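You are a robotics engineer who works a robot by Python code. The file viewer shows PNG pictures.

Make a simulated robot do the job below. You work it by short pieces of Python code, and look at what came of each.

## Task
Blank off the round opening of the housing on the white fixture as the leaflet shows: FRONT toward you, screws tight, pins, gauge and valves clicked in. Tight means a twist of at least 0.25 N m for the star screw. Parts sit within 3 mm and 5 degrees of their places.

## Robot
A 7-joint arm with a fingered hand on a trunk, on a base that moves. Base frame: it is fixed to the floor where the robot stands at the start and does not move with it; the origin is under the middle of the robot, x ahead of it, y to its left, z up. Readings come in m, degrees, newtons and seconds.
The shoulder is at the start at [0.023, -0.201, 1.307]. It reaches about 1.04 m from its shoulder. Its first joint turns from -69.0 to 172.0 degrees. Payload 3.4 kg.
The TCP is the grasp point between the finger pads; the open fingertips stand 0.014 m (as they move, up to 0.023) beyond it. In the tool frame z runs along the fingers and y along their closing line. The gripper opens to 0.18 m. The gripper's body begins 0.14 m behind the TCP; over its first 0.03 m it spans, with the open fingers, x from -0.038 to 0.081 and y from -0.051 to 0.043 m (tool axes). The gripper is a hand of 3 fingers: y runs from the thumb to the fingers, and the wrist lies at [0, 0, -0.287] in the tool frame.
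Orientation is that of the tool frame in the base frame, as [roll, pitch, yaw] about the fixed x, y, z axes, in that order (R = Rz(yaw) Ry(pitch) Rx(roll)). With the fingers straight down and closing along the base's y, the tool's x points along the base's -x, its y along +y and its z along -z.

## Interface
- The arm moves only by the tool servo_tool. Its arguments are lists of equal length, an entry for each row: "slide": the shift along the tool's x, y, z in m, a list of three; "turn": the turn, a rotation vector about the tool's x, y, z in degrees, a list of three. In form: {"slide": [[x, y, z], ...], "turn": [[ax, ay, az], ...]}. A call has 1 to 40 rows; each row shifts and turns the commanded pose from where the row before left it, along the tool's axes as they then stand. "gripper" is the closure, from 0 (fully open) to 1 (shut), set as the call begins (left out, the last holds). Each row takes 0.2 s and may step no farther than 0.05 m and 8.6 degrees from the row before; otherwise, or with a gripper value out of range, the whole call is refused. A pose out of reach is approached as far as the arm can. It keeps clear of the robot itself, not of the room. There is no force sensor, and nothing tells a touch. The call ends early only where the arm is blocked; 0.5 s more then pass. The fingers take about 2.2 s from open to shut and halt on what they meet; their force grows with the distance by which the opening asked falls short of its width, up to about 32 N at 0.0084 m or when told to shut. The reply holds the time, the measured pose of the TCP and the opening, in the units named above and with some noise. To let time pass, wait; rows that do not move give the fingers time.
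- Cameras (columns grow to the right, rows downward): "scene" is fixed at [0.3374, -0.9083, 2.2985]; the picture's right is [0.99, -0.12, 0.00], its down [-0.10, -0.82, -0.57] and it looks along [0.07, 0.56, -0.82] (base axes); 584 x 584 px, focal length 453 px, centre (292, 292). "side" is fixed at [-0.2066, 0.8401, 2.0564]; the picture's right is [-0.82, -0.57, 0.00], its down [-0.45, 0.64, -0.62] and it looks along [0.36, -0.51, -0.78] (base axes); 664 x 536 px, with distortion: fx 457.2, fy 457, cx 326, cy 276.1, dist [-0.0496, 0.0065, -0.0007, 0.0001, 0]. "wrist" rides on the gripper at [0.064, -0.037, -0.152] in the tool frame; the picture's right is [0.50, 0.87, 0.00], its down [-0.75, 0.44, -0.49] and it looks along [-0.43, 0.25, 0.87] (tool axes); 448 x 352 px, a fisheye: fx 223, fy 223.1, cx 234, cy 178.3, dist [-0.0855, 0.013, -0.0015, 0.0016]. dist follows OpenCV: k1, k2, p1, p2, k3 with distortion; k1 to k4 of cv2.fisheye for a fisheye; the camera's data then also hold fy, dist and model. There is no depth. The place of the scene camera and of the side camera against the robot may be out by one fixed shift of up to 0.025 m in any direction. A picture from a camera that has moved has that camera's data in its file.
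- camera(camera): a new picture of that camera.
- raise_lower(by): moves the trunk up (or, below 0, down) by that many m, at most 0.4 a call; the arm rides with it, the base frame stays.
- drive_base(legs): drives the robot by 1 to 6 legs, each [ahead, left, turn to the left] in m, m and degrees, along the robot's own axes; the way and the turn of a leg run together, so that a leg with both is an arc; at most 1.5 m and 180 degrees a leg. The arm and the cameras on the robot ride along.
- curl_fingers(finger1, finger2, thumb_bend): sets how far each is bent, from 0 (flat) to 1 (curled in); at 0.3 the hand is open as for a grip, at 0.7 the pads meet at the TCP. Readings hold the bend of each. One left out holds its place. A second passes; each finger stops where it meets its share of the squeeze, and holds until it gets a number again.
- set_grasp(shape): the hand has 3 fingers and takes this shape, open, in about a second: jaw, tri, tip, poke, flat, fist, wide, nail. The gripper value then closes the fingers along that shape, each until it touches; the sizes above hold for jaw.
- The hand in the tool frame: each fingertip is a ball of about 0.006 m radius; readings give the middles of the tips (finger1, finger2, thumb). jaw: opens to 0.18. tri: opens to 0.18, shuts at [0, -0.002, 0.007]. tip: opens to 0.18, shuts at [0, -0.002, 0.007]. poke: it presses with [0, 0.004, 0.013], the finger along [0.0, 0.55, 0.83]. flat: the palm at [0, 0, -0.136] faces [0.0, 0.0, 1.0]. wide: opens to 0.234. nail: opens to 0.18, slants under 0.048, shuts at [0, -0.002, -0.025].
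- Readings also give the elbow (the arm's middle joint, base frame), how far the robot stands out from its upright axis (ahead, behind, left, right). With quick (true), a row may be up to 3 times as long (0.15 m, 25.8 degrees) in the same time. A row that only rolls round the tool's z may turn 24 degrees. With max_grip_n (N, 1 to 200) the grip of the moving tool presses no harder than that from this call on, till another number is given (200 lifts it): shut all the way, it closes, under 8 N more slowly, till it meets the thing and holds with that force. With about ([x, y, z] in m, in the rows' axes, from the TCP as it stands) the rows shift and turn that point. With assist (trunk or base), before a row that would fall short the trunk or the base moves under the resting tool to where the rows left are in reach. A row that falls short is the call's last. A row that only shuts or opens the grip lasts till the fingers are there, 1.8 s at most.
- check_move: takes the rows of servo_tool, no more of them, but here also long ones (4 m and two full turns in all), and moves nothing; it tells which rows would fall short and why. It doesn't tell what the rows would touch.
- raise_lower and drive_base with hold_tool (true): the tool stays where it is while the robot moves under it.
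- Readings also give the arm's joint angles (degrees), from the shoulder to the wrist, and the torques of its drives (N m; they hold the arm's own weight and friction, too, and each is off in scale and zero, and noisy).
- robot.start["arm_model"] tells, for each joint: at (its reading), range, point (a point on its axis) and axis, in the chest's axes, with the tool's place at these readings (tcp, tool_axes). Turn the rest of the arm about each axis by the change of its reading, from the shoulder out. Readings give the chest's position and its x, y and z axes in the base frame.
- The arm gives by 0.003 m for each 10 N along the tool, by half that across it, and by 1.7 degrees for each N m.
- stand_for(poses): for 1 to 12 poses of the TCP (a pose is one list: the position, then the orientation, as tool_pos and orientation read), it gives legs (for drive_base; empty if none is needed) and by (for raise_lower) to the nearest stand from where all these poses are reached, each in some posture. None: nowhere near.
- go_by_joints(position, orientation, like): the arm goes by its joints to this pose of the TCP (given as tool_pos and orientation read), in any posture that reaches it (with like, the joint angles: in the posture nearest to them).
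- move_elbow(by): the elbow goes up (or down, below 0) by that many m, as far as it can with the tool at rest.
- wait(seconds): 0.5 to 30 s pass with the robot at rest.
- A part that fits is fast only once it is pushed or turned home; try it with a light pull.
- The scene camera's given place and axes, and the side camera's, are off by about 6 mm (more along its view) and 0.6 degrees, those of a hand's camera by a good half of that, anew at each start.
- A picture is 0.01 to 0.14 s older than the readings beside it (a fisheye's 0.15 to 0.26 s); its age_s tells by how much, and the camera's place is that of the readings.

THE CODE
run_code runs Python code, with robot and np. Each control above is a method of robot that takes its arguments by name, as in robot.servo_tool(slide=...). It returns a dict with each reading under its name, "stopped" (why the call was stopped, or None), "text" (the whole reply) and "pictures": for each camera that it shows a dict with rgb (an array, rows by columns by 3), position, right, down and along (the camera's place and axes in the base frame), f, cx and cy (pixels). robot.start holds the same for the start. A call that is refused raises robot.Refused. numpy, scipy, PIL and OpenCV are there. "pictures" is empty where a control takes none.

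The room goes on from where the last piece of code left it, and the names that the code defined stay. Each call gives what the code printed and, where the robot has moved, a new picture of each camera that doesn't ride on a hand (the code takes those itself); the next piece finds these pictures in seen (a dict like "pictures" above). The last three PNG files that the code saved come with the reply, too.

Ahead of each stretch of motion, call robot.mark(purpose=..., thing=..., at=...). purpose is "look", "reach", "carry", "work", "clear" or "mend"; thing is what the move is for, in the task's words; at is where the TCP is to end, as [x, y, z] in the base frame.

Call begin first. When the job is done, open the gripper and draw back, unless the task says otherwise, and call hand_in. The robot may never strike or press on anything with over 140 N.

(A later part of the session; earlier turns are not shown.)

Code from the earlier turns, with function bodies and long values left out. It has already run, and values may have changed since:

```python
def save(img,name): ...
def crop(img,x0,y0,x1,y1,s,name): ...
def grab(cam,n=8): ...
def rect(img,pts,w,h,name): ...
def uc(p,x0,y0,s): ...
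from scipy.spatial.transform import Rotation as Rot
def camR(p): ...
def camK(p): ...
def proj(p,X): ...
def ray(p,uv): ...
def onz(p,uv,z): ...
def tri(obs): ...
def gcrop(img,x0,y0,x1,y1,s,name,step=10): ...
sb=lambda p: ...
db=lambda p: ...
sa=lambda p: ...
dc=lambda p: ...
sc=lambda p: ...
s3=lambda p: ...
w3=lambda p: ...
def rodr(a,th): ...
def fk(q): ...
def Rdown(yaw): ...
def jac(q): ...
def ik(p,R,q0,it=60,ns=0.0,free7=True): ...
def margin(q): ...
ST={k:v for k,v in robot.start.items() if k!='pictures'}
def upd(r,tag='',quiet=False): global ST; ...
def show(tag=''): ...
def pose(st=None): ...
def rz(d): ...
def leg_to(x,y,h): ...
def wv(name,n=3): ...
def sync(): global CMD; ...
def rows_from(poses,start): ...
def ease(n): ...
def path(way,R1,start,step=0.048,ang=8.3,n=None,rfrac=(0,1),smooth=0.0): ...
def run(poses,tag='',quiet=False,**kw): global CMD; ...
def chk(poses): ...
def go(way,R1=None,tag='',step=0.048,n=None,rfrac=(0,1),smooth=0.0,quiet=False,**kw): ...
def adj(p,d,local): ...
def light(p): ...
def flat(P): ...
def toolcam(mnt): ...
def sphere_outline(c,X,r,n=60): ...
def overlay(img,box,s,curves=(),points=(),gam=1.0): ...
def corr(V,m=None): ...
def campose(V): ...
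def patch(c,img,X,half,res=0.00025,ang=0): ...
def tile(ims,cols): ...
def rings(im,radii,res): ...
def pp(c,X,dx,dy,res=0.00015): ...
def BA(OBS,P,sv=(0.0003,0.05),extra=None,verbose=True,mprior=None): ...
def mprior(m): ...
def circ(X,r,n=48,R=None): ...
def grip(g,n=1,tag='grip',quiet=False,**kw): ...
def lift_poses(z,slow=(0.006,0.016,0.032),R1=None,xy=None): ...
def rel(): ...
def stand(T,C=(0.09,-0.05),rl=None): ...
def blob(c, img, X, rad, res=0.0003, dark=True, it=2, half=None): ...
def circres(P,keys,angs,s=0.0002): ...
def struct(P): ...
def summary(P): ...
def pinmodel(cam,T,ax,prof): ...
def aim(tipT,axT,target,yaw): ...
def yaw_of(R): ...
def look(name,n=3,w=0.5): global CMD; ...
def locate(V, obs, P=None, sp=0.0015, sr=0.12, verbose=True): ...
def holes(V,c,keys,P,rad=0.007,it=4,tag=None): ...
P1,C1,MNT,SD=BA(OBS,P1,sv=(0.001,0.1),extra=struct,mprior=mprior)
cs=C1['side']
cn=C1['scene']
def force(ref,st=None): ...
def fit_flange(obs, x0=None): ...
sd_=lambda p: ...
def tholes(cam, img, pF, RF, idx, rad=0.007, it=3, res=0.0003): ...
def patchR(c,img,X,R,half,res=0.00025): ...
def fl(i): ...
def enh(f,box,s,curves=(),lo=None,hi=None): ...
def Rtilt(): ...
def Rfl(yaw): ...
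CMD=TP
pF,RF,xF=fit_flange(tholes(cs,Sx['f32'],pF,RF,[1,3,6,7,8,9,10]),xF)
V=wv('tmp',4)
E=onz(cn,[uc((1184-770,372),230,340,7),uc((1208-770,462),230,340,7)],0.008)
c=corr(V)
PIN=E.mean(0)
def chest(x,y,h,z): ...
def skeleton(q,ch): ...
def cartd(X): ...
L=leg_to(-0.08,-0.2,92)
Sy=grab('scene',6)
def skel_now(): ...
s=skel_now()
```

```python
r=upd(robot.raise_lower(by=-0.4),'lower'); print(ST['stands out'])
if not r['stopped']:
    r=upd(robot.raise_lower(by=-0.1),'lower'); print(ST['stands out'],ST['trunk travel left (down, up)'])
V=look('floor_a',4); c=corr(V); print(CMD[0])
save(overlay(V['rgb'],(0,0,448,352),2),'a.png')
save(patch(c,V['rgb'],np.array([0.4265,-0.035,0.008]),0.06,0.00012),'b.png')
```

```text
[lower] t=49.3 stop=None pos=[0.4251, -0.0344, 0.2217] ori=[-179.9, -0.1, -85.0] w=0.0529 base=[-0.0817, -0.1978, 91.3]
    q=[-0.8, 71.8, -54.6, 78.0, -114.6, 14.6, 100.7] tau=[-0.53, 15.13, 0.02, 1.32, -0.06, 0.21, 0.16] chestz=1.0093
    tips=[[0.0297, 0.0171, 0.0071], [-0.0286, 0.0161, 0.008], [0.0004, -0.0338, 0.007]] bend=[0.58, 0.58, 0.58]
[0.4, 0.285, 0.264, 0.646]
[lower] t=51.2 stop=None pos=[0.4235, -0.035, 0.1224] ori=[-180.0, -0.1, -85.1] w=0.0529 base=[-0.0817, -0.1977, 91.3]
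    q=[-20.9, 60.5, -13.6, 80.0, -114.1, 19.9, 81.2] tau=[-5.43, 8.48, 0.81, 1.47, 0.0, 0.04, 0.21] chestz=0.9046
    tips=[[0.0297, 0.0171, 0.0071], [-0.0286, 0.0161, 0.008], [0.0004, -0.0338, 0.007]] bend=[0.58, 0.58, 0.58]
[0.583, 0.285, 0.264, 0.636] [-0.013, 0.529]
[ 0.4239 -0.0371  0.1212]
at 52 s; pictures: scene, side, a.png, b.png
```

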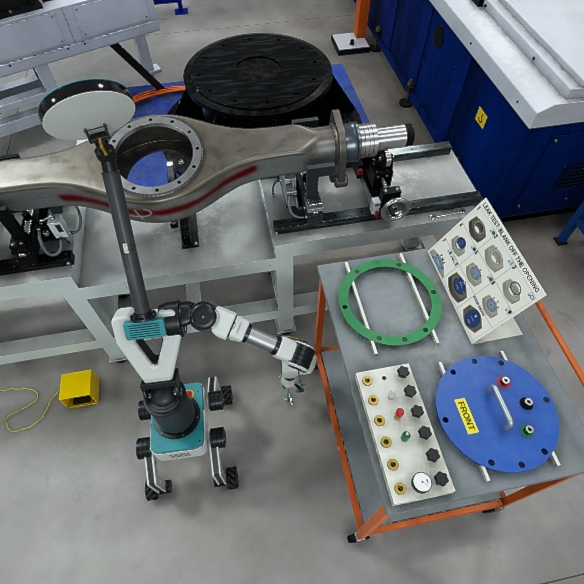

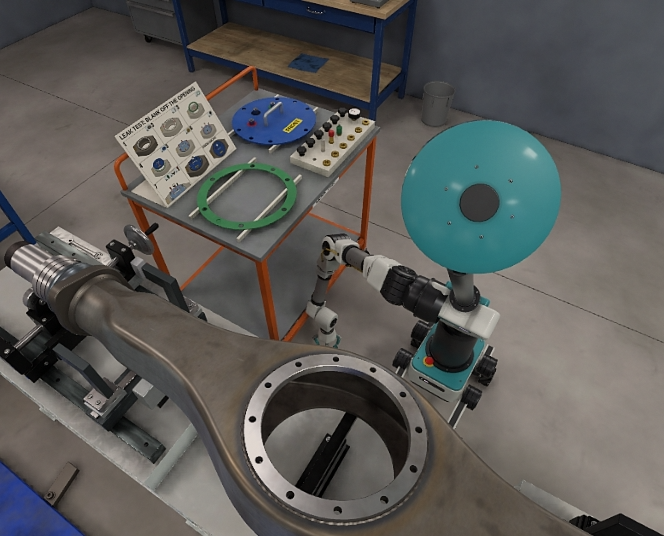

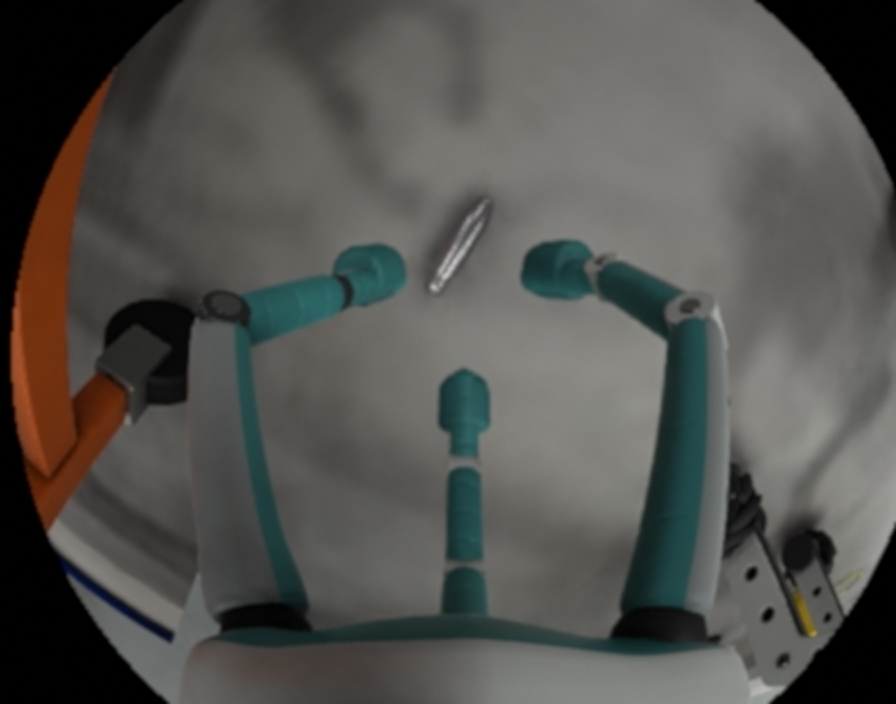

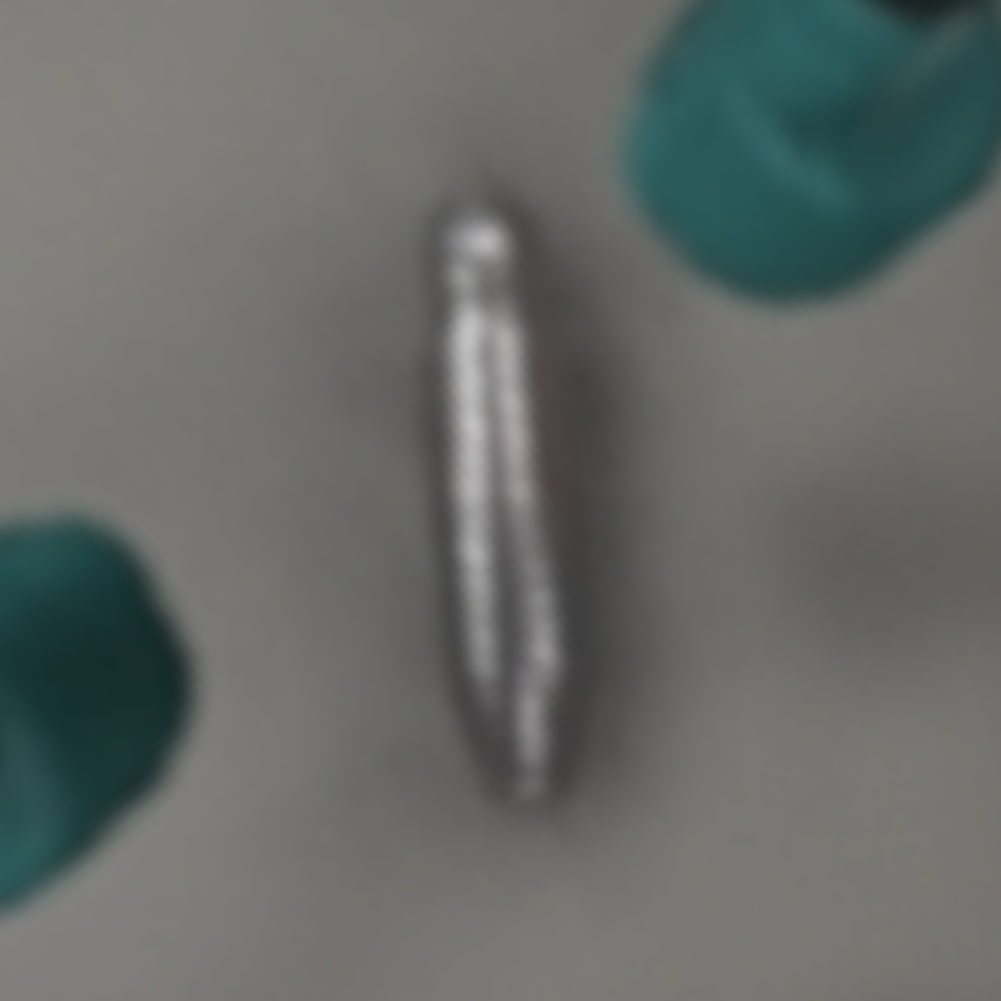

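```python
top=np.array([0.4305,-0.0716,0.008]); u=np.array([-6.4,73.8,0]); u/=np.linalg.norm(u)
Rg=Rdown(-85.0); G=top+u*0.033+Rg[:,1]*0.0044; G[2]=0.0135
CMD=(CMD[0]+[0,0,0.0006],CMD[1]); print(G)
ps=path([G+[0,0,0.02]],Rg,CMD,step=0.035)+[(G+[0,0,0.008],Rg),(G+[0,0,0.002],Rg),(G,Rg)]; print(chk(ps))
REF=dict(ST)
r=run(ps,'to floor'); print(force(REF))
V=wv('floor_b',3); c=corr(V); print(campose(V)[0])
tc=toolcam(MNT)
save(overlay(V['rgb'],(160,95,310,225),7,[sphere_outline(tc,np.array(t),0.006) for t in V['st']['fingertips']],[proj(tc,[x,-0.0044,0.006])[0] for x in (0.033,0,-0.041)],gam=0.8),'a.png')
```

```text
[ 0.4233 -0.0391  0.0135]
every row is in reach
fingertips at the last pose, as now bent (base frame): [[0.411, -0.068, 0.005], [0.407, -0.01, 0.004], [0.458, -0.035, 0.006]]
[to floor] t=53.6 stop=None pos=[0.422, -0.0382, 0.0149] ori=[179.9, 0.1, -84.9] w=0.0532 base=[-0.0817, -0.1978, 91.3]
    q=[-2.1, 43.8, -21.2, 52.5, -94.5, 18.8, 45.6] tau=[-5.77, 10.05, 0.7, -0.04, -0.15, -0.01, 0.2] chestz=0.9048
    tips=[[0.0297, 0.0171, 0.0071], [-0.0284, 0.017, 0.0064], [0.0004, -0.0338, 0.007]] bend=[0.58, 0.58, 0.58]
[-1.77  0.64 -0.04  0.02 -0.07 -0.01]
[ 0.4228 -0.0386  0.0132]
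at 54 s; pictures: scene, side, a.png
```

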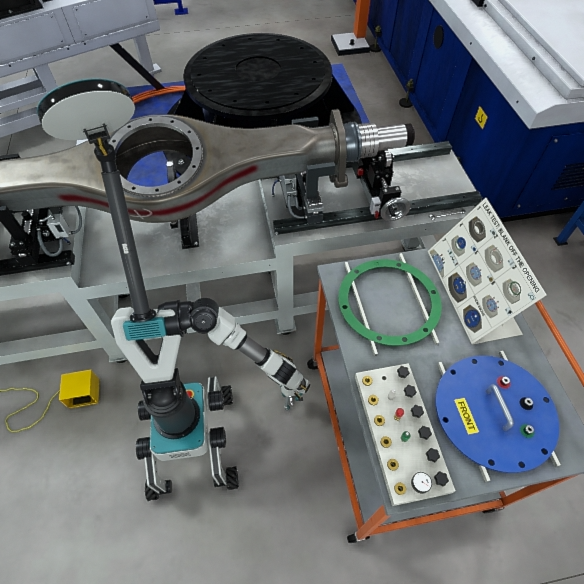

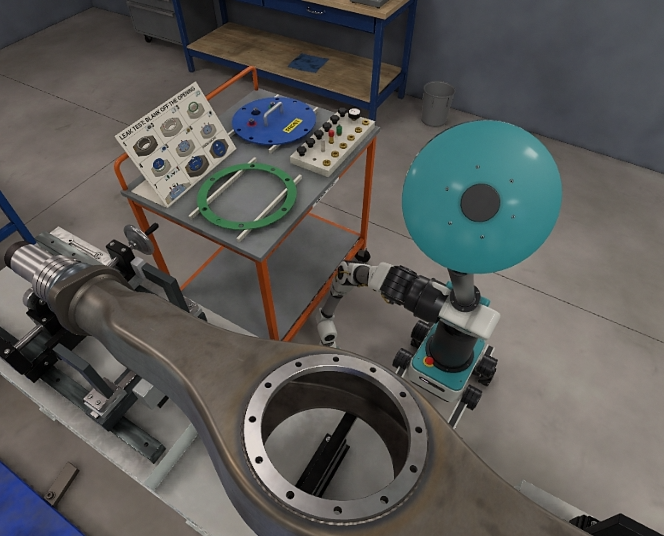

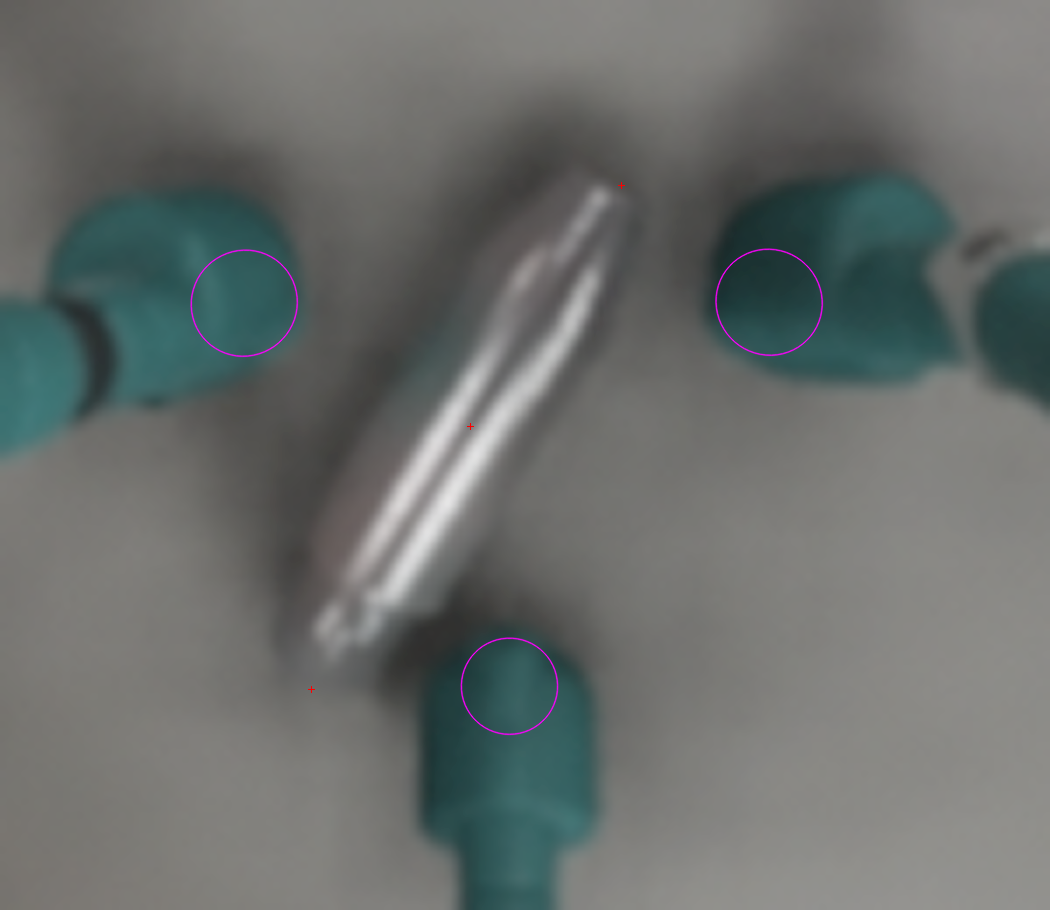

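```python
r=grip(1.0,max_grip_n=10)
V=wv('floor_c',2); a=overlay(V['rgb'],(170,100,290,220),6,gam=0.8)
r=run([(CMD[0]+[0,0,d],CMD[1]) for d in (0.005,0.013,0.025,0.045,0.075,0.10)],'lift')
V=wv('floor_d',2); b=overlay(V['rgb'],(170,100,290,220),6,gam=0.8)
save(np.hstack([a,b]),'a.png')
```

```text
[grip] t=54.4 stop=None pos=[0.4231, -0.0379, 0.0141] ori=[-179.9, 0.0, -85.0] w=0.0401 base=[-0.0817, -0.1979, 91.3]
    q=[-2.0, 43.9, -21.3, 52.5, -94.8, 18.8, 45.9] tau=[-6.67, 10.05, -0.08, 0.89, -0.31, 0.0, 0.24] chestz=0.9048
    tips=[[0.0254, 0.0143, 0.0069], [-0.025, 0.016, 0.0075], [-0.0005, -0.0256, 0.0078]] bend=[0.6, 0.6, 0.62]
[lift] t=57.0 stop=None pos=[0.4274, -0.0368, 0.1121] ori=[-179.9, -0.1, -84.9] w=0.0 base=[-0.0817, -0.1979, 91.3]
    q=[-18.2, 60.2, -16.8, 77.4, -111.5, 18.7, 78.7] tau=[-5.43, 10.11, 0.75, 1.42, -0.03, 0.0, 0.18] chestz=0.9049
    tips=[[0.0036, 0.0042, 0.0065], [-0.0038, 0.0041, 0.0073], [0.0007, -0.0037, 0.0062]] bend=[0.7, 0.7, 0.7]
at 57 s; pictures: scene, side, a.png
```

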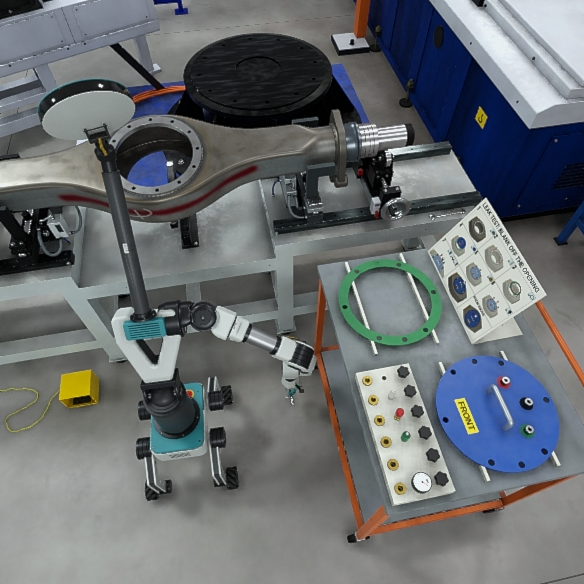

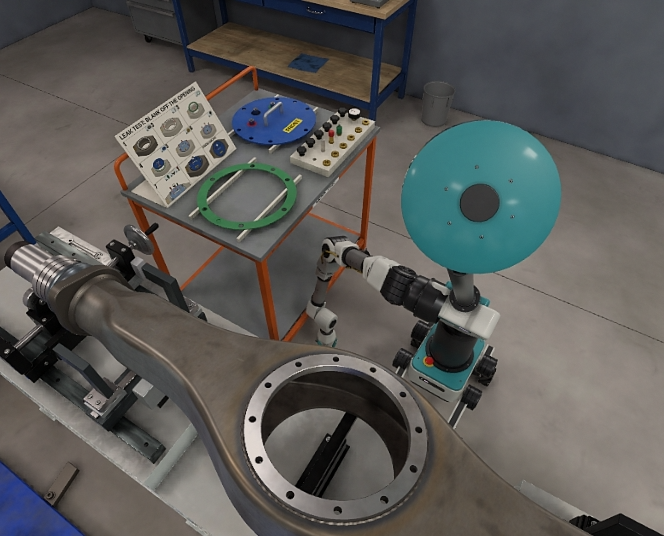

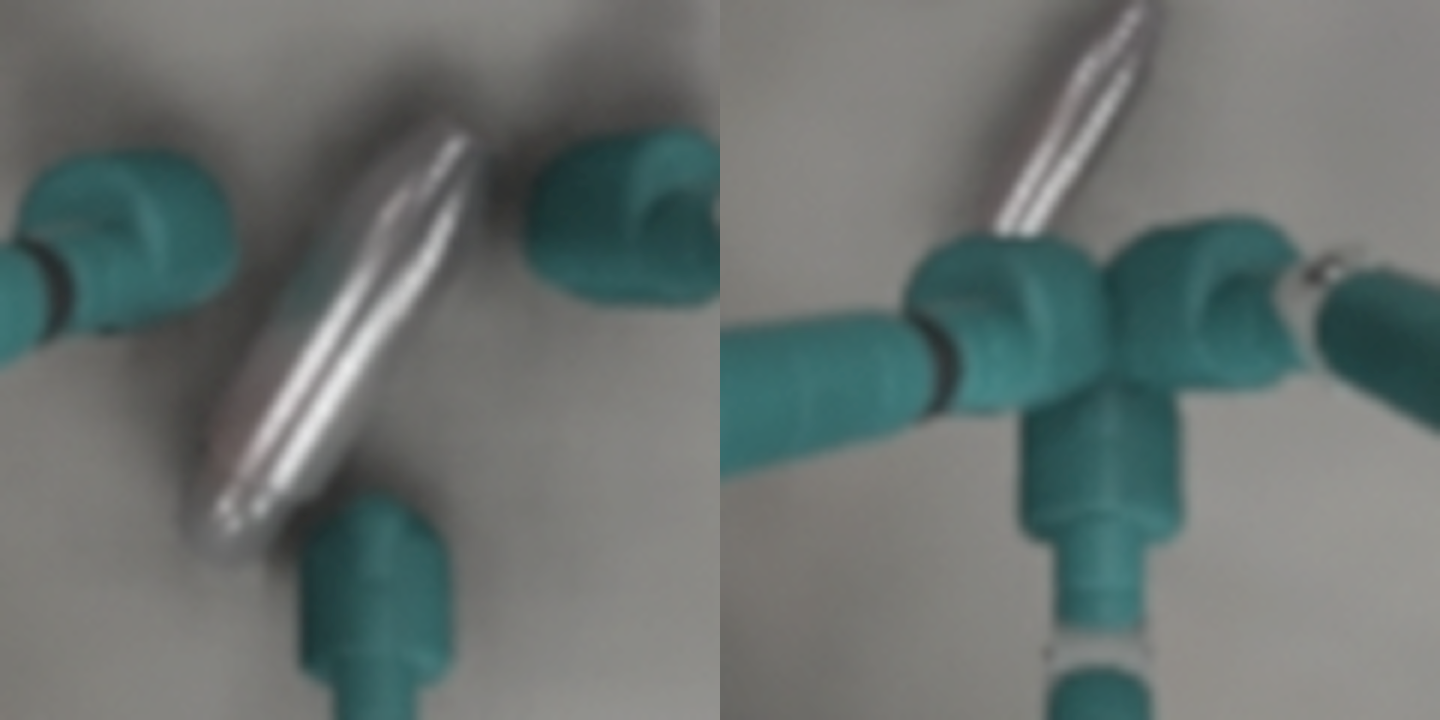

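```python
r=go(G+[0,0,0.035],Rg,'down again',step=0.03,gripper=0.735)
V=look('floor_e',3); c=corr(V); print(CMD[0],ST['tool_pos'],ST['grip_width'])
save(patch(c,V['rgb'],np.array([0.4265,-0.035,0.008]),0.06,0.00012),'b.png')
```

```text
[down again] t=58.3 stop=None pos=[0.4272, -0.0364, 0.0468] ori=[-180.0, -0.1, -85.0] w=0.0481 base=[-0.0817, -0.1979, 91.3]
    q=[-6.6, 50.3, -22.5, 61.5, -99.8, 18.1, 58.0] tau=[-5.87, 10.82, 0.67, 0.83, -0.17, -0.02, 0.24] chestz=0.9049
    tips=[[0.026, 0.0147, 0.0074], [-0.025, 0.0158, 0.0067], [-0.0002, -0.0295, 0.0064]] bend=[0.6, 0.6, 0.59]
[ 0.4271 -0.0361  0.0464] [0.427, -0.0364, 0.0467] 0.0481
at 59 s; pictures: scene, side, b.png
```

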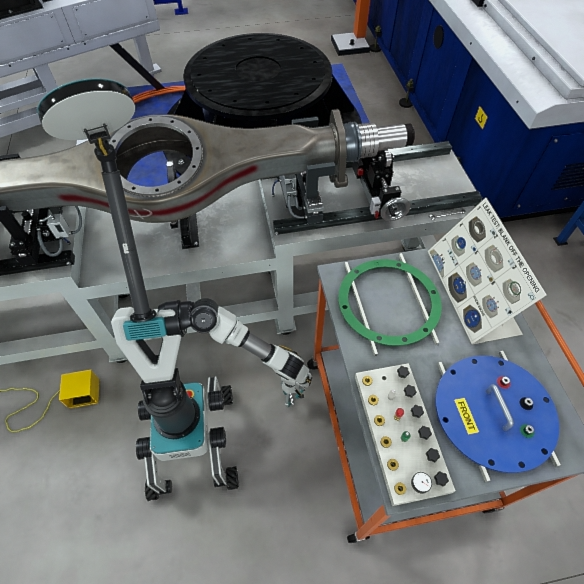

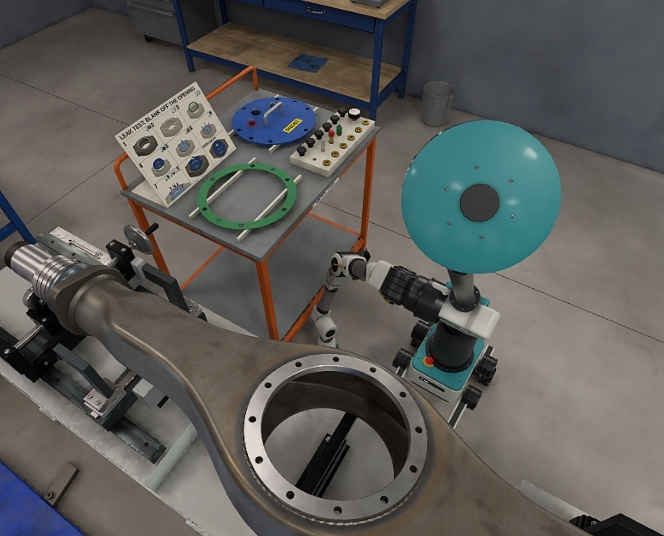

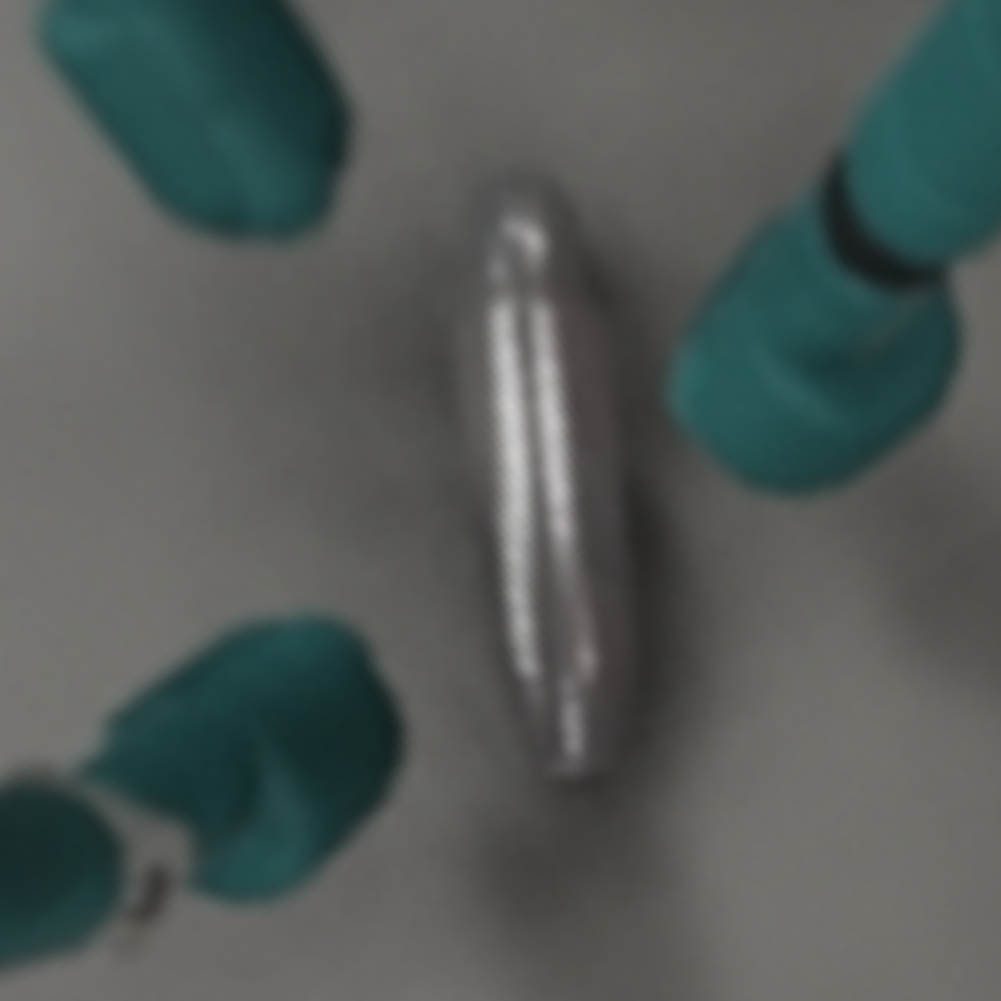

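```python
top=np.array([0.4357,-0.0686,0.008]); u=np.array([-7.2,72.6,0]); u/=np.linalg.norm(u)
Rg=Rdown(-84.3); G=top+u*0.0335+Rg[:,1]*0.0044; G[2]=0.0150; print(G)
r=run([(G+[0,0,d],Rg) for d in (0.018,0.007,0.002,0)],'to floor')
def close(N,g=1.0,n=4,tag='close',tries=3):
    r=run([CMD]*n,tag,gripper=g,max_grip_n=N); 
    return r
r=close(10,n=5)
V=wv('floor_c',2); save(overlay(V['rgb'],(170,100,290,220),7,gam=0.8),'a.png')
```

```text
[ 0.428  -0.0357  0.015 ]
[to floor] t=60.0 stop=None pos=[0.4259, -0.0394, 0.0159] ori=[-179.9, -0.1, -84.6] w=0.0481 base=[-0.0817, -0.1979, 91.3]
    q=[-2.1, 44.5, -22.0, 52.6, -93.6, 18.6, 45.1] tau=[-5.57, 10.85, 1.11, 0.75, -0.02, 0.17, 0.21] chestz=0.9049
    tips=[[0.026, 0.0147, 0.0074], [-0.025, 0.0158, 0.0067], [-0.0002, -0.0295, 0.0064]] bend=[0.6, 0.6, 0.59]
[close] t=62.5 stop=None pos=[0.4259, -0.0393, 0.0155] ori=[-179.9, -0.1, -84.6] w=0.0208 base=[-0.0817, -0.1979, 91.3]
    q=[-2.1, 44.4, -22.0, 52.5, -93.5, 18.6, 45.0] tau=[-6.33, 11.48, 1.17, 0.91, -0.05, 0.1, 0.21] chestz=0.9049
    tips=[[0.0063, 0.0059, 0.0051], [-0.0047, 0.006, 0.0057], [-0.0001, -0.0193, 0.0074]] bend=[0.69, 0.7, 0.64]
at 62 s; pictures: scene, side, a.png
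```

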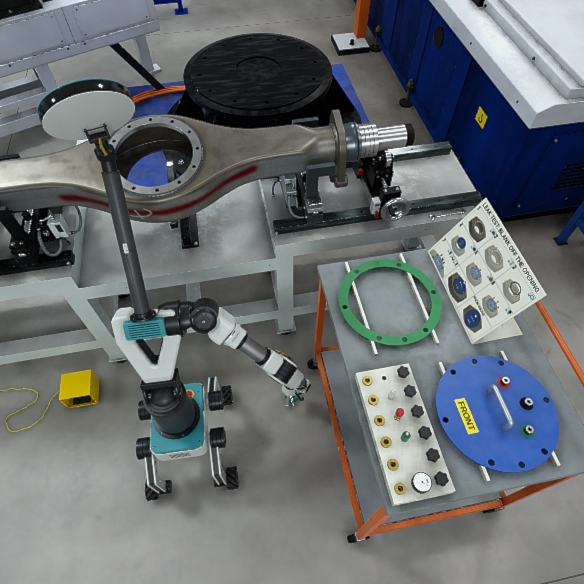

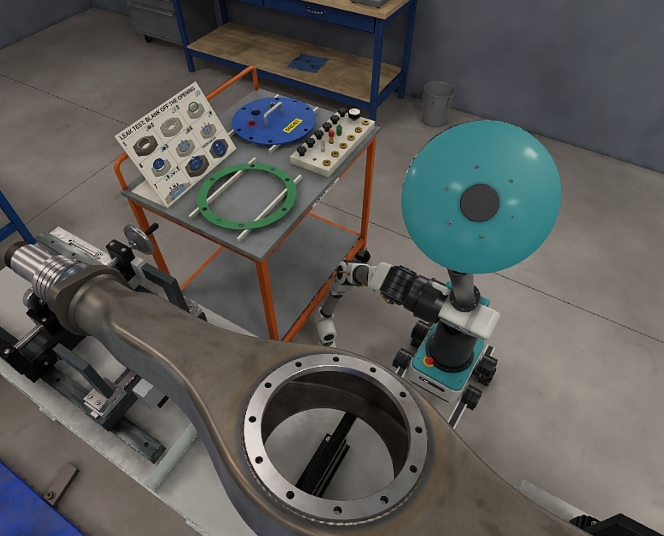

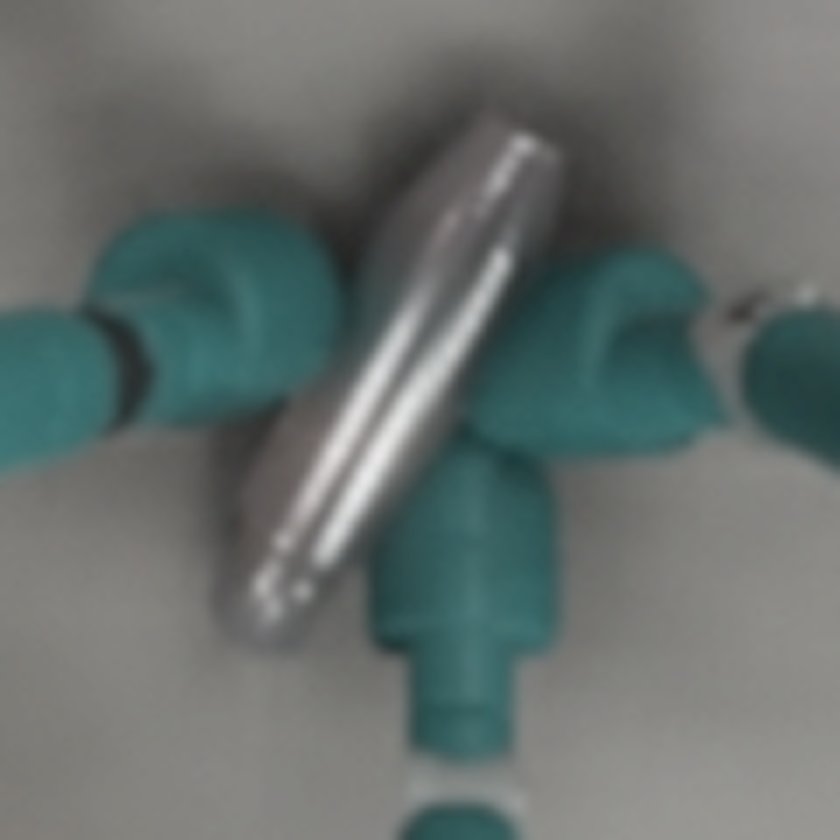

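```python
a=overlay(V['rgb'],(170,100,290,220),6,gam=0.8)
r=run([(CMD[0]+[-0.05*d,0,d],CMD[1]) for d in (0.005,0.013,0.023,0.04,0.07,0.10,0.12)],'lift')
V=wv('floor_d',3); b=overlay(V['rgb'],(170,100,290,220),6,gam=0.8)
save(np.hstack([a,b]),'a.png')
```

```text
[lift] t=64.4 stop=None pos=[0.4206, -0.0382, 0.1358] ori=[-179.9, -0.1, -84.6] w=0.0208 base=[-0.0817, -0.1979, 91.3]
    q=[-23.7, 63.5, -13.3, 83.5, -117.0, 19.0, 87.0] tau=[-5.66, 9.09, 0.47, 2.13, -0.04, 0.06, 0.16] chestz=0.9048
    tips=[[0.0079, 0.0047, 0.0043], [-0.0065, 0.0046, 0.0059], [0.0001, -0.0204, 0.0069]] bend=[0.69, 0.7, 0.63]
at 64 s; pictures: scene, side, a.png
```

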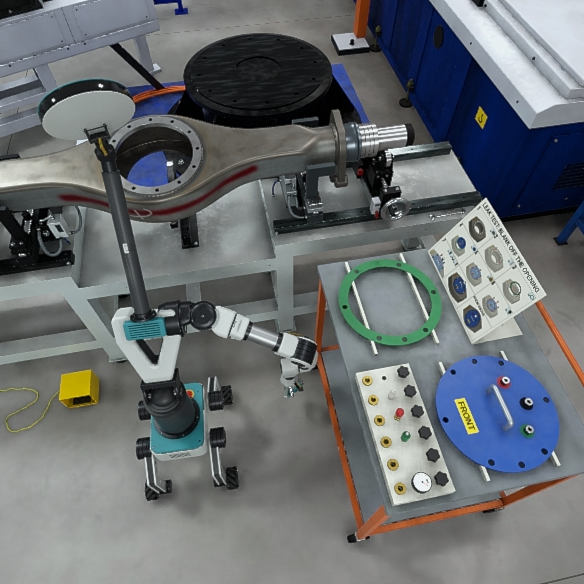

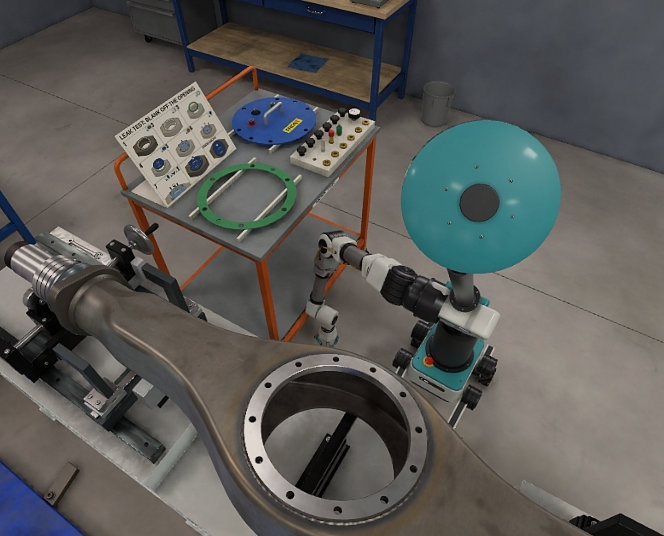

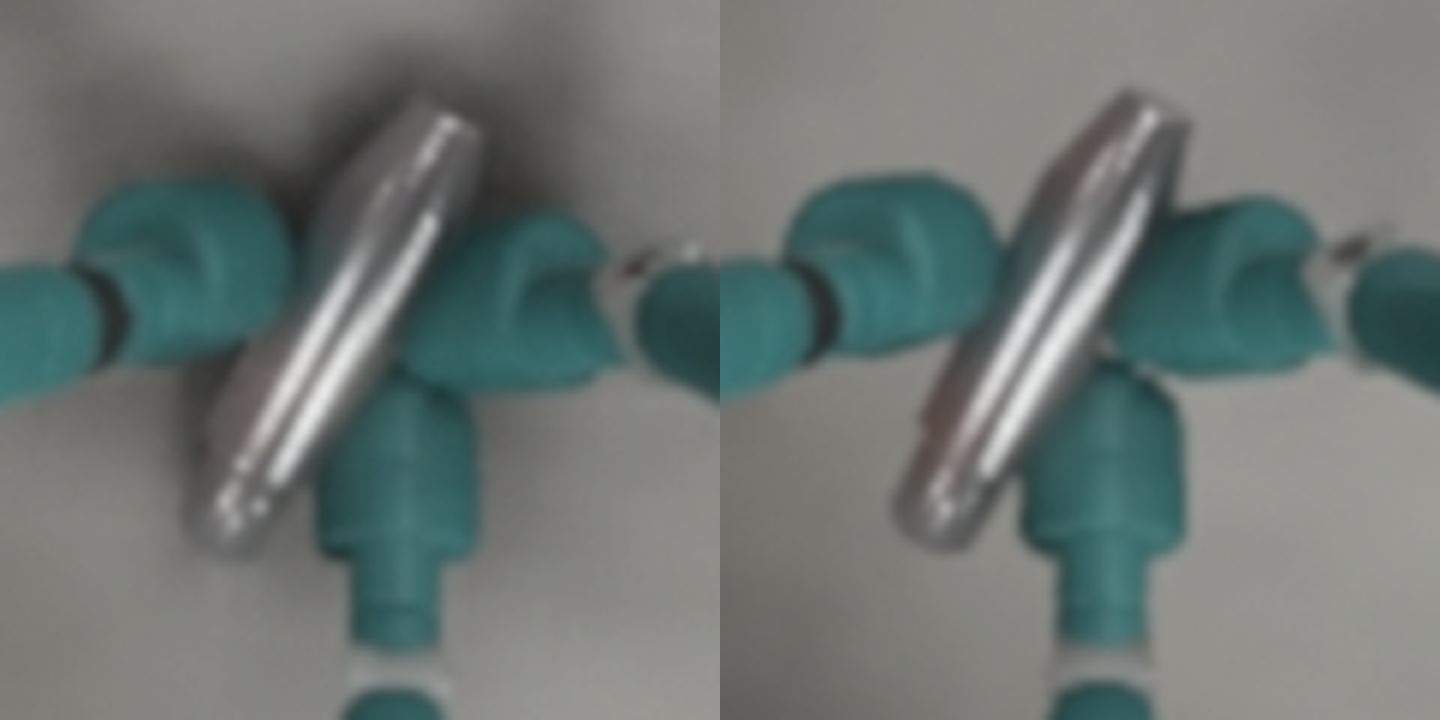

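```python
tc=toolcam(MNT)
def onplane(c,uv,n,d):
    r=ray(c,uv)[0]; n=np.array(n,float); return c['position']+r*(d-n@c['position'])/(n@r)
print('thumb mid',onplane(tc,(133,156),[1,0,0],0.008),'distal',onplane(tc,(196,156),[1,0,0],0.006),'base',onplane(tc,(128,308),[1,0,0],0.008))
n1=np.array([np.cos(np.radians(-60)),np.sin(np.radians(-60)),0])
for nm,uv,d in(('mid',(326.5,157),0.008),('distal',(280.5,138),0.006)):
    X=onplane(tc,uv,n1,d); print('f1',nm,X,'r',X@[np.cos(np.radians(30)),0.5,0])
# pin in the hand
for nm,uv in(('top',uc((1160-720,104),170,100,6)),('foot',uc((930-720,520),170,100,6))):
    print(nm,onplane(tc,uv,[0,0,1],0.005))
r=upd(robot.raise_lower(by=0.4),'raise'); print(ST['stands out'])
if not r['stopped']: r=upd(robot.raise_lower(by=0.08),'raise'); print(ST['stands out'])
V=wv('tmp',2); save(overlay(V['rgb'],(170,100,290,220),6,gam=0.8),'a.png')
```

```text
thumb mid [ 0.008  -0.0575 -0.0692] distal [ 0.006  -0.0283 -0.0338] base [ 0.008  -0.0345 -0.1362]
f1 mid [ 0.0522  0.0209 -0.069 ] r 0.055675897516750776
f1 distal [ 0.0387  0.0154 -0.0184] r 0.04124428724851921
top [ 0.0338 -0.0097  0.005 ]
foot [-0.0339 -0.0072  0.005 ]
[raise] t=69.8 stop=None pos=[0.4192, -0.0379, 0.5333] ori=[-179.8, 0.3, -84.5] w=0.0209 base=[-0.0817, -0.1979, 91.3]
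    q=[-32.8, 56.8, -12.4, 78.2, -119.2, 39.5, 81.3] tau=[-1.23, 13.35, 3.95, 3.63, 0.11, 0.02, 0.23] chestz=1.3045
    tips=[[0.0079, 0.0047, 0.0043], [-0.0065, 0.0046, 0.0059], [0.0001, -0.0204, 0.0069]] bend=[0.69, 0.7, 0.63]
[0.279, 0.287, 0.264, 0.628]
[raise] t=71.5 stop=None pos=[0.421, -0.0371, 0.6159] ori=[-179.7, 0.3, -84.5] w=0.0209 base=[-0.0817, -0.1979, 91.3]
    q=[-32.2, 57.5, -14.0, 77.8, -118.7, 39.2, 81.8] tau=[-0.94, 13.5, 3.69, 3.44, 0.21, 0.03, 0.16] chestz=1.3874
    tips=[[0.0079, 0.0047, 0.0043], [-0.0065, 0.0046, 0.0059], [0.0001, -0.0204, 0.0069]] bend=[0.69, 0.7, 0.63]
[0.279, 0.287, 0.264, 0.63]
at 71 s; pictures: scene, side, a.png
```

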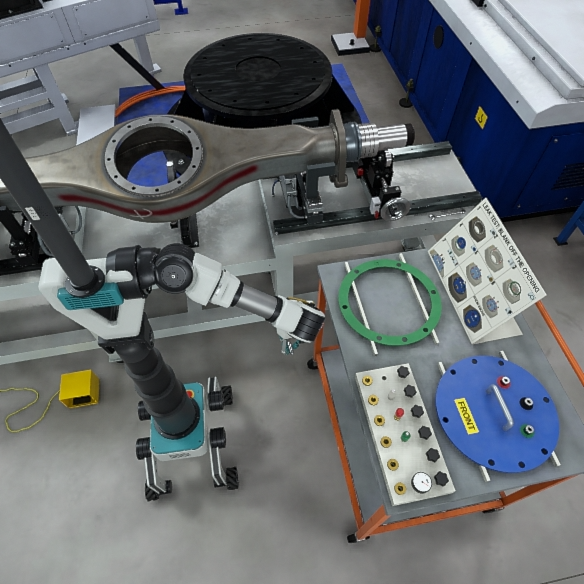

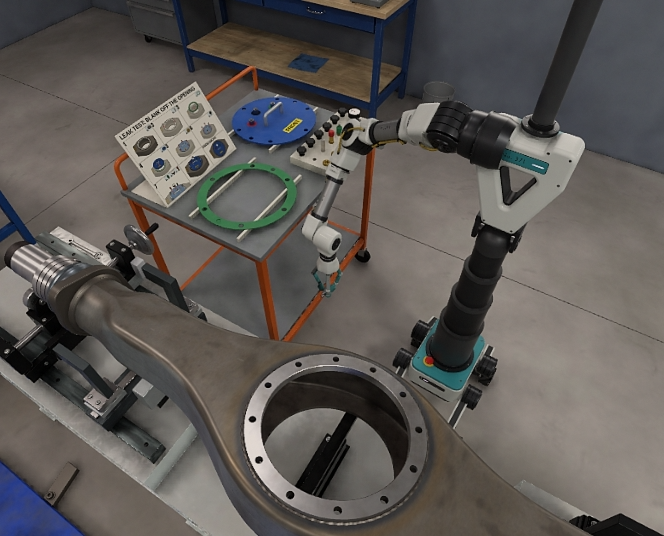

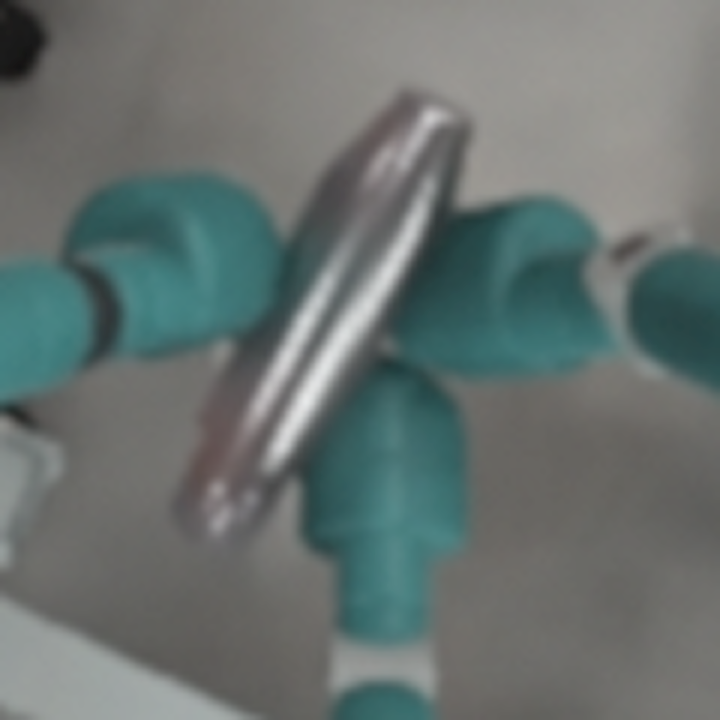

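```python
Sx=grab('side',8); Sy=grab('scene',8)
os_=tholes(cs,Sx['f32'],pF,RF,[0,1,3,6,7,8,9,10,11]); pF,RF,xF=fit_flange(os_,xF)
on_=tholes(cn,Sy['f32'],pF,RF,range(12)); pF,RF,xF=fit_flange(os_+on_,xF)
print([np.round(proj(c_,fl(i))[0]-u,2).tolist() for c_,i,u,s in os_+on_])
save(np.hstack([overlay(Sx['rgb'],(230,335,445,536),4,[proj(cs,circ(fl(i),0.007,R=RF)) for i in range(12)]),overlay(Sy['rgb'],(95,105,215,205),8,[proj(cn,circ(fl(i),0.007,R=RF)) for i in range(12)])[:,:][:800].repeat(1,0).tolist() and np.pad(overlay(Sy['rgb'],(95,105,215,205),8,[proj(cn,circ(fl(i),0.007,R=RF)) for i in range(12)]),((0,4),(0,0),(0,0)))]),'a.png')
# cart top height from its corners
print(tri([(cn,s3((894,105))),(cs,dc((402,862)))]), tri([(cn,sc((275,738))),(cs,dc((998,212)))]))
print(tri([(cn,sa((410,872))),(cs,dc((601,455)))]),tri([(cn,sa((171,138))),(cs,dc((292,767)))]),tri([(cn,sa((607,66))),(cs,dc((50,655)))]),tri([(cn,sa((903,780))),(cs,dc((373,367)))]))
```

```text
flange shift(local) [ -0.1 -17.6  -1.3] rot [12.67 -0.06  0.01] rms 0.11
flange shift(local) [  0.2 -17.9  -2.3] rot [12.5  -0.04 -0.02] rms 0.26
[[0.02, -0.01], [0.04, 0.07], [-0.08, 0.03], [-0.2, -0.04], [-0.09, 0.04], [-0.0, -0.05], [0.0, -0.08], [-0.07, -0.02], [0.06, -0.01], [0.08, -0.09], [0.07, -0.02], [0.04, -0.04], [-0.07, -0.04], [-0.09, 0.03], [-0.19, -0.01], [-0.09, 0.02], [-0.12, 0.12], [-0.14, 0.04], [-0.1, 0.09], [0.05, 0.04], [-0.0, 0.06]]
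(array([0.5613, 0.1577, 0.8947]), array([0.0008, 0.0008])) (array([ 0.6292, -0.736 ,  0.8894]), array([0.0008, 0.0008]))
(array([ 0.7002, -0.249 ,  0.9056]), array([0.0001, 0.0001])) (array([0.6688, 0.1452, 0.912 ]), array([0.001, 0.001])) (array([0.888 , 0.1628, 0.9127]), array([0.0014, 0.0014])) (array([ 0.9202, -0.2315,  0.9066]), array([0.0003, 0.0003]))
at 71 s; pictures: a.png
```

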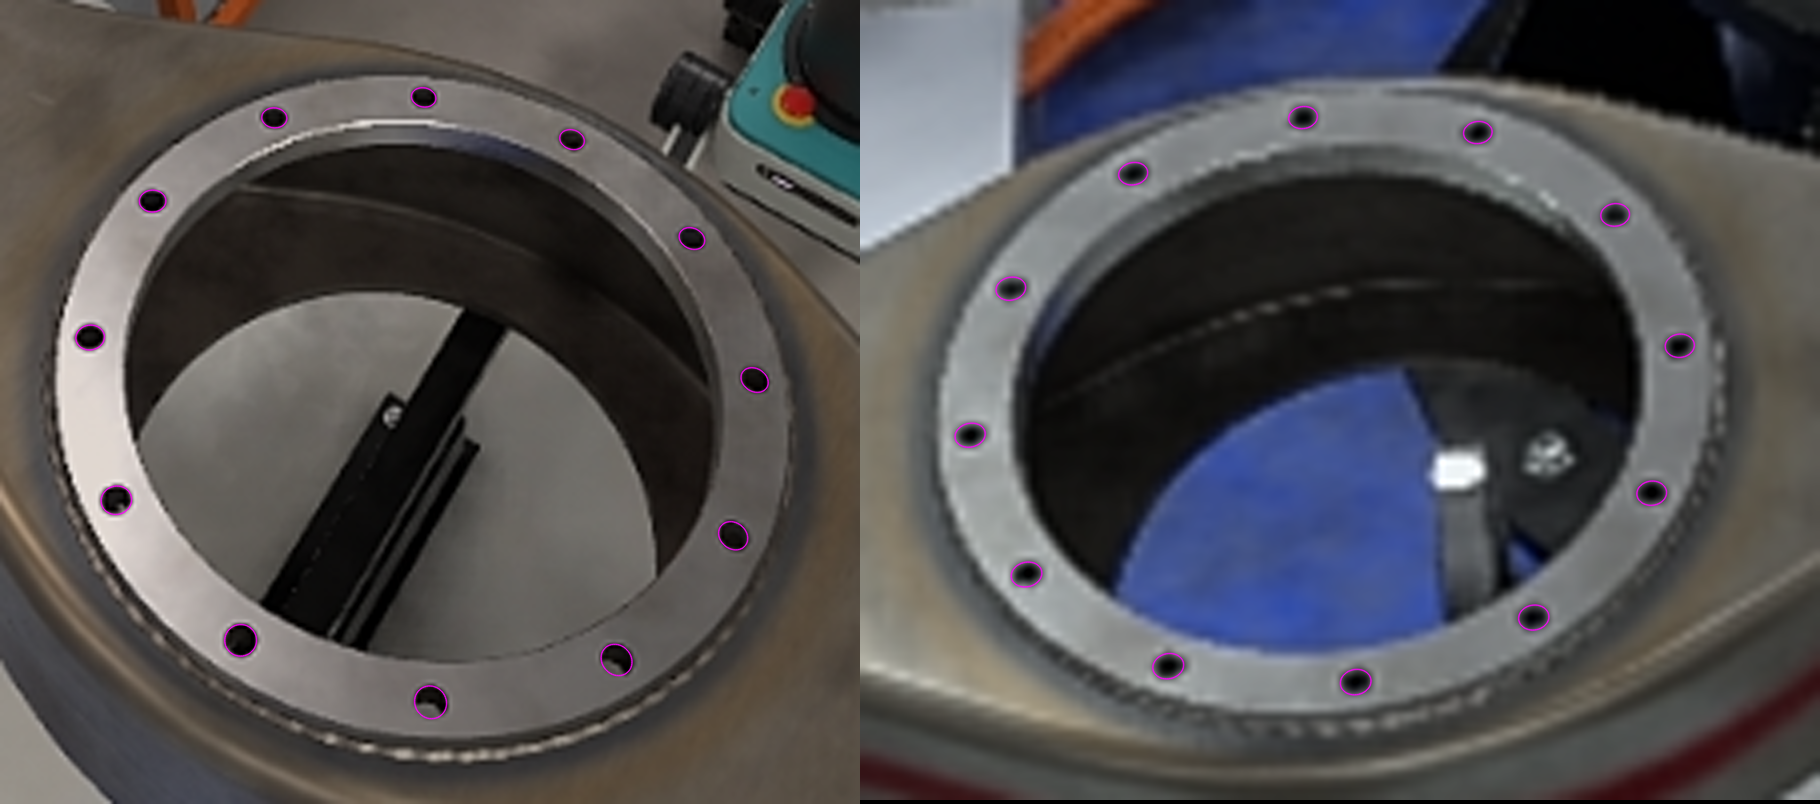

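```python
sync()
def Rlevel(b,pitch=0): return Rdown(b)@Rot.from_euler('y',90-pitch,degrees=True).as_matrix()
for b in (-25,-10,4):
    Rl=Rlevel(b,3); W0=P1['w0']
    tgt=W0+[0,0,0.03]-Rl@np.array([-0.038,-0.007,0.005])
    ps=path([[0.39,-0.10,0.80],[0.46,-0.25,1.02],tgt+[-0.04,0,0.02],tgt],Rl,CMD,smooth=0.08,rfrac=(0.05,0.85),step=0.04)
    print(b,tgt,len(ps),chk(ps))
    q=np.array(ST['joint angles']); ch=(np.array(ST['chest position']),np.array(ST['chest axes']).T); mind=9
    for p,R in ps:
        q,e=ik(ch[1].T@(p-ch[0]),ch[1].T@R,q,it=15,ns=0.05); s=skeleton(q,ch)
        mind=min([mind]+[cartd(v) for k,v in s.items() if v[2]<0.97 and k!='tcp'])
    print(q.round(0),e,mind,{k:v.round(2) for k,v in s.items()})
    ps2=path([tgt+[-0.05,0,0.02],tgt+[-0.02,0,0.09],W0+[0,0,0.09]],Rdown(b),ps[-1],smooth=0.03)
    for p,R in ps2: q,e=ik(ch[1].T@(p-ch[0]),ch[1].T@R,q,it=15,ns=0.05)
    print(' then down',q.round(0),e,chk(ps+ps2[1::2])[:200])
```

```text
-25 [ 0.6388 -0.3552  1.0014] 18 would fall short: row 13 (row 13: joint 3, 6 at its end (1 is at the shoulder); short by 0.039 m and 7.0 degrees; another posture of the arm reaches the last pose; with assist the robot looks for a place from which the rows are in reach)
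fingertips at the last pose, as now bent (base frame): [[0.641, -0.36, 1.011], [0.642, -0.361, 0.997], [0.653, -0.338, 1.002]]
[ -11.   89.  -80.  110. -153.  105.  100.] 8.862283270748983e-07 0.09916664288191955 {'sh': array([ 0.12, -0.18,  1.39]), 'el': array([ 0.5 , -0.17,  1.35]), 'w5': array([ 0.41, -0.17,  1.01]), 'w6': array([ 0.38, -0.23,  1.02]), 'palm': array([ 0.5 , -0.29,  1.01]), 'cam': array([ 0.51, -0.24,  1.1 ]), 'tcp': array([ 0.64, -0.36,  1.  ])}
 then down [ -25.  116. -105.   84. -128.  -50.   69.] 1.6648568080429712e-06 would fall short: row 13, 14, 15, 16 (row 13: joint 3, 6 at its end (1 is at the shoulder); short by 0.039 m and 7.0 degrees; another posture of the arm reaches the last pose; with assist the robot lo
-10 [ 0.6404 -0.3565  1.0014] 18 would fall short: row 12, 13, 14 (row 12: joint 3, 6 at its end (1 is at the shoulder); short by 0.021 m and 4.0 degrees; another posture of the arm reaches the last pose; with assist the robot looks for a place from which the rows are in reach)
fingertips at the last pose, as now bent (base frame): [[0.645, -0.361, 1.01], [0.645, -0.361, 0.996], [0.65, -0.337, 1.002]]
[   5.   85. -107.  112. -164.  111.  107.] 0.020935944406707523 0.0991774437387897 {'sh': array([ 0.12, -0.18,  1.39]), 'el': array([ 0.5 , -0.17,  1.32]), 'w5': array([ 0.37, -0.24,  1.  ]), 'w6': array([ 0.35, -0.31,  1.02]), 'palm': array([ 0.49, -0.34,  1.01]), 'cam': array([ 0.48, -0.28,  1.1 ]), 'tcp': array([ 0.63, -0.37,  1.01])}
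 then down [ -24.  117. -105.   84. -129.  -50.   54.] 1.98789598709851e-06 would fall short: row 12, 13, 14, 15, 16, 17, 19, 20, 21, 22, 23, 24 (row 12: joint 3, 6 at its end (1 is at the shoulder); short by 0.021 m and 4.0 degrees; another posture of the arm reaches the las
4 [ 0.642  -0.3573  1.0014] 19 would fall short: row 12, 13, 14, 15 (row 12: joint 3, 6 at its end (1 is at the shoulder); short by 0.029 m and 6.0 degrees; another posture of the arm reaches the last pose; with assist the robot looks for a place from which the rows are in reach)
fingertips at the last pose, as now bent (base frame): [[0.647, -0.361, 1.01], [0.648, -0.361, 0.996], [0.647, -0.336, 1.002]]
[  27.   71. -147.  107. -164.  115.  125.] 0.01076694583189284 0.09898195622277094 {'sh': array([ 0.12, -0.18,  1.39]), 'el': array([ 0.47, -0.13,  1.25]), 'w5': array([ 0.35, -0.32,  0.98]), 'w6': array([ 0.35, -0.37,  1.01]), 'palm': array([ 0.49, -0.37,  1.01]), 'cam': array([ 0.47, -0.32,  1.09]), 'tcp': array([ 0.64, -0.36,  1.  ])}
 then down [ -20.  117. -106.   84. -132.  -48.   42.] 3.5306810676410146e-06 would fall short: row 12, 13, 14, 15, 16, 17, 18, 19, 20, 21, 22, 23, 24, 25 (row 12: joint 3, 6 at its end (1 is at the shoulder); short by 0.029 m and 6.0 degrees; another posture of the arm reaches
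at 71 s; pictures: scene, side
```

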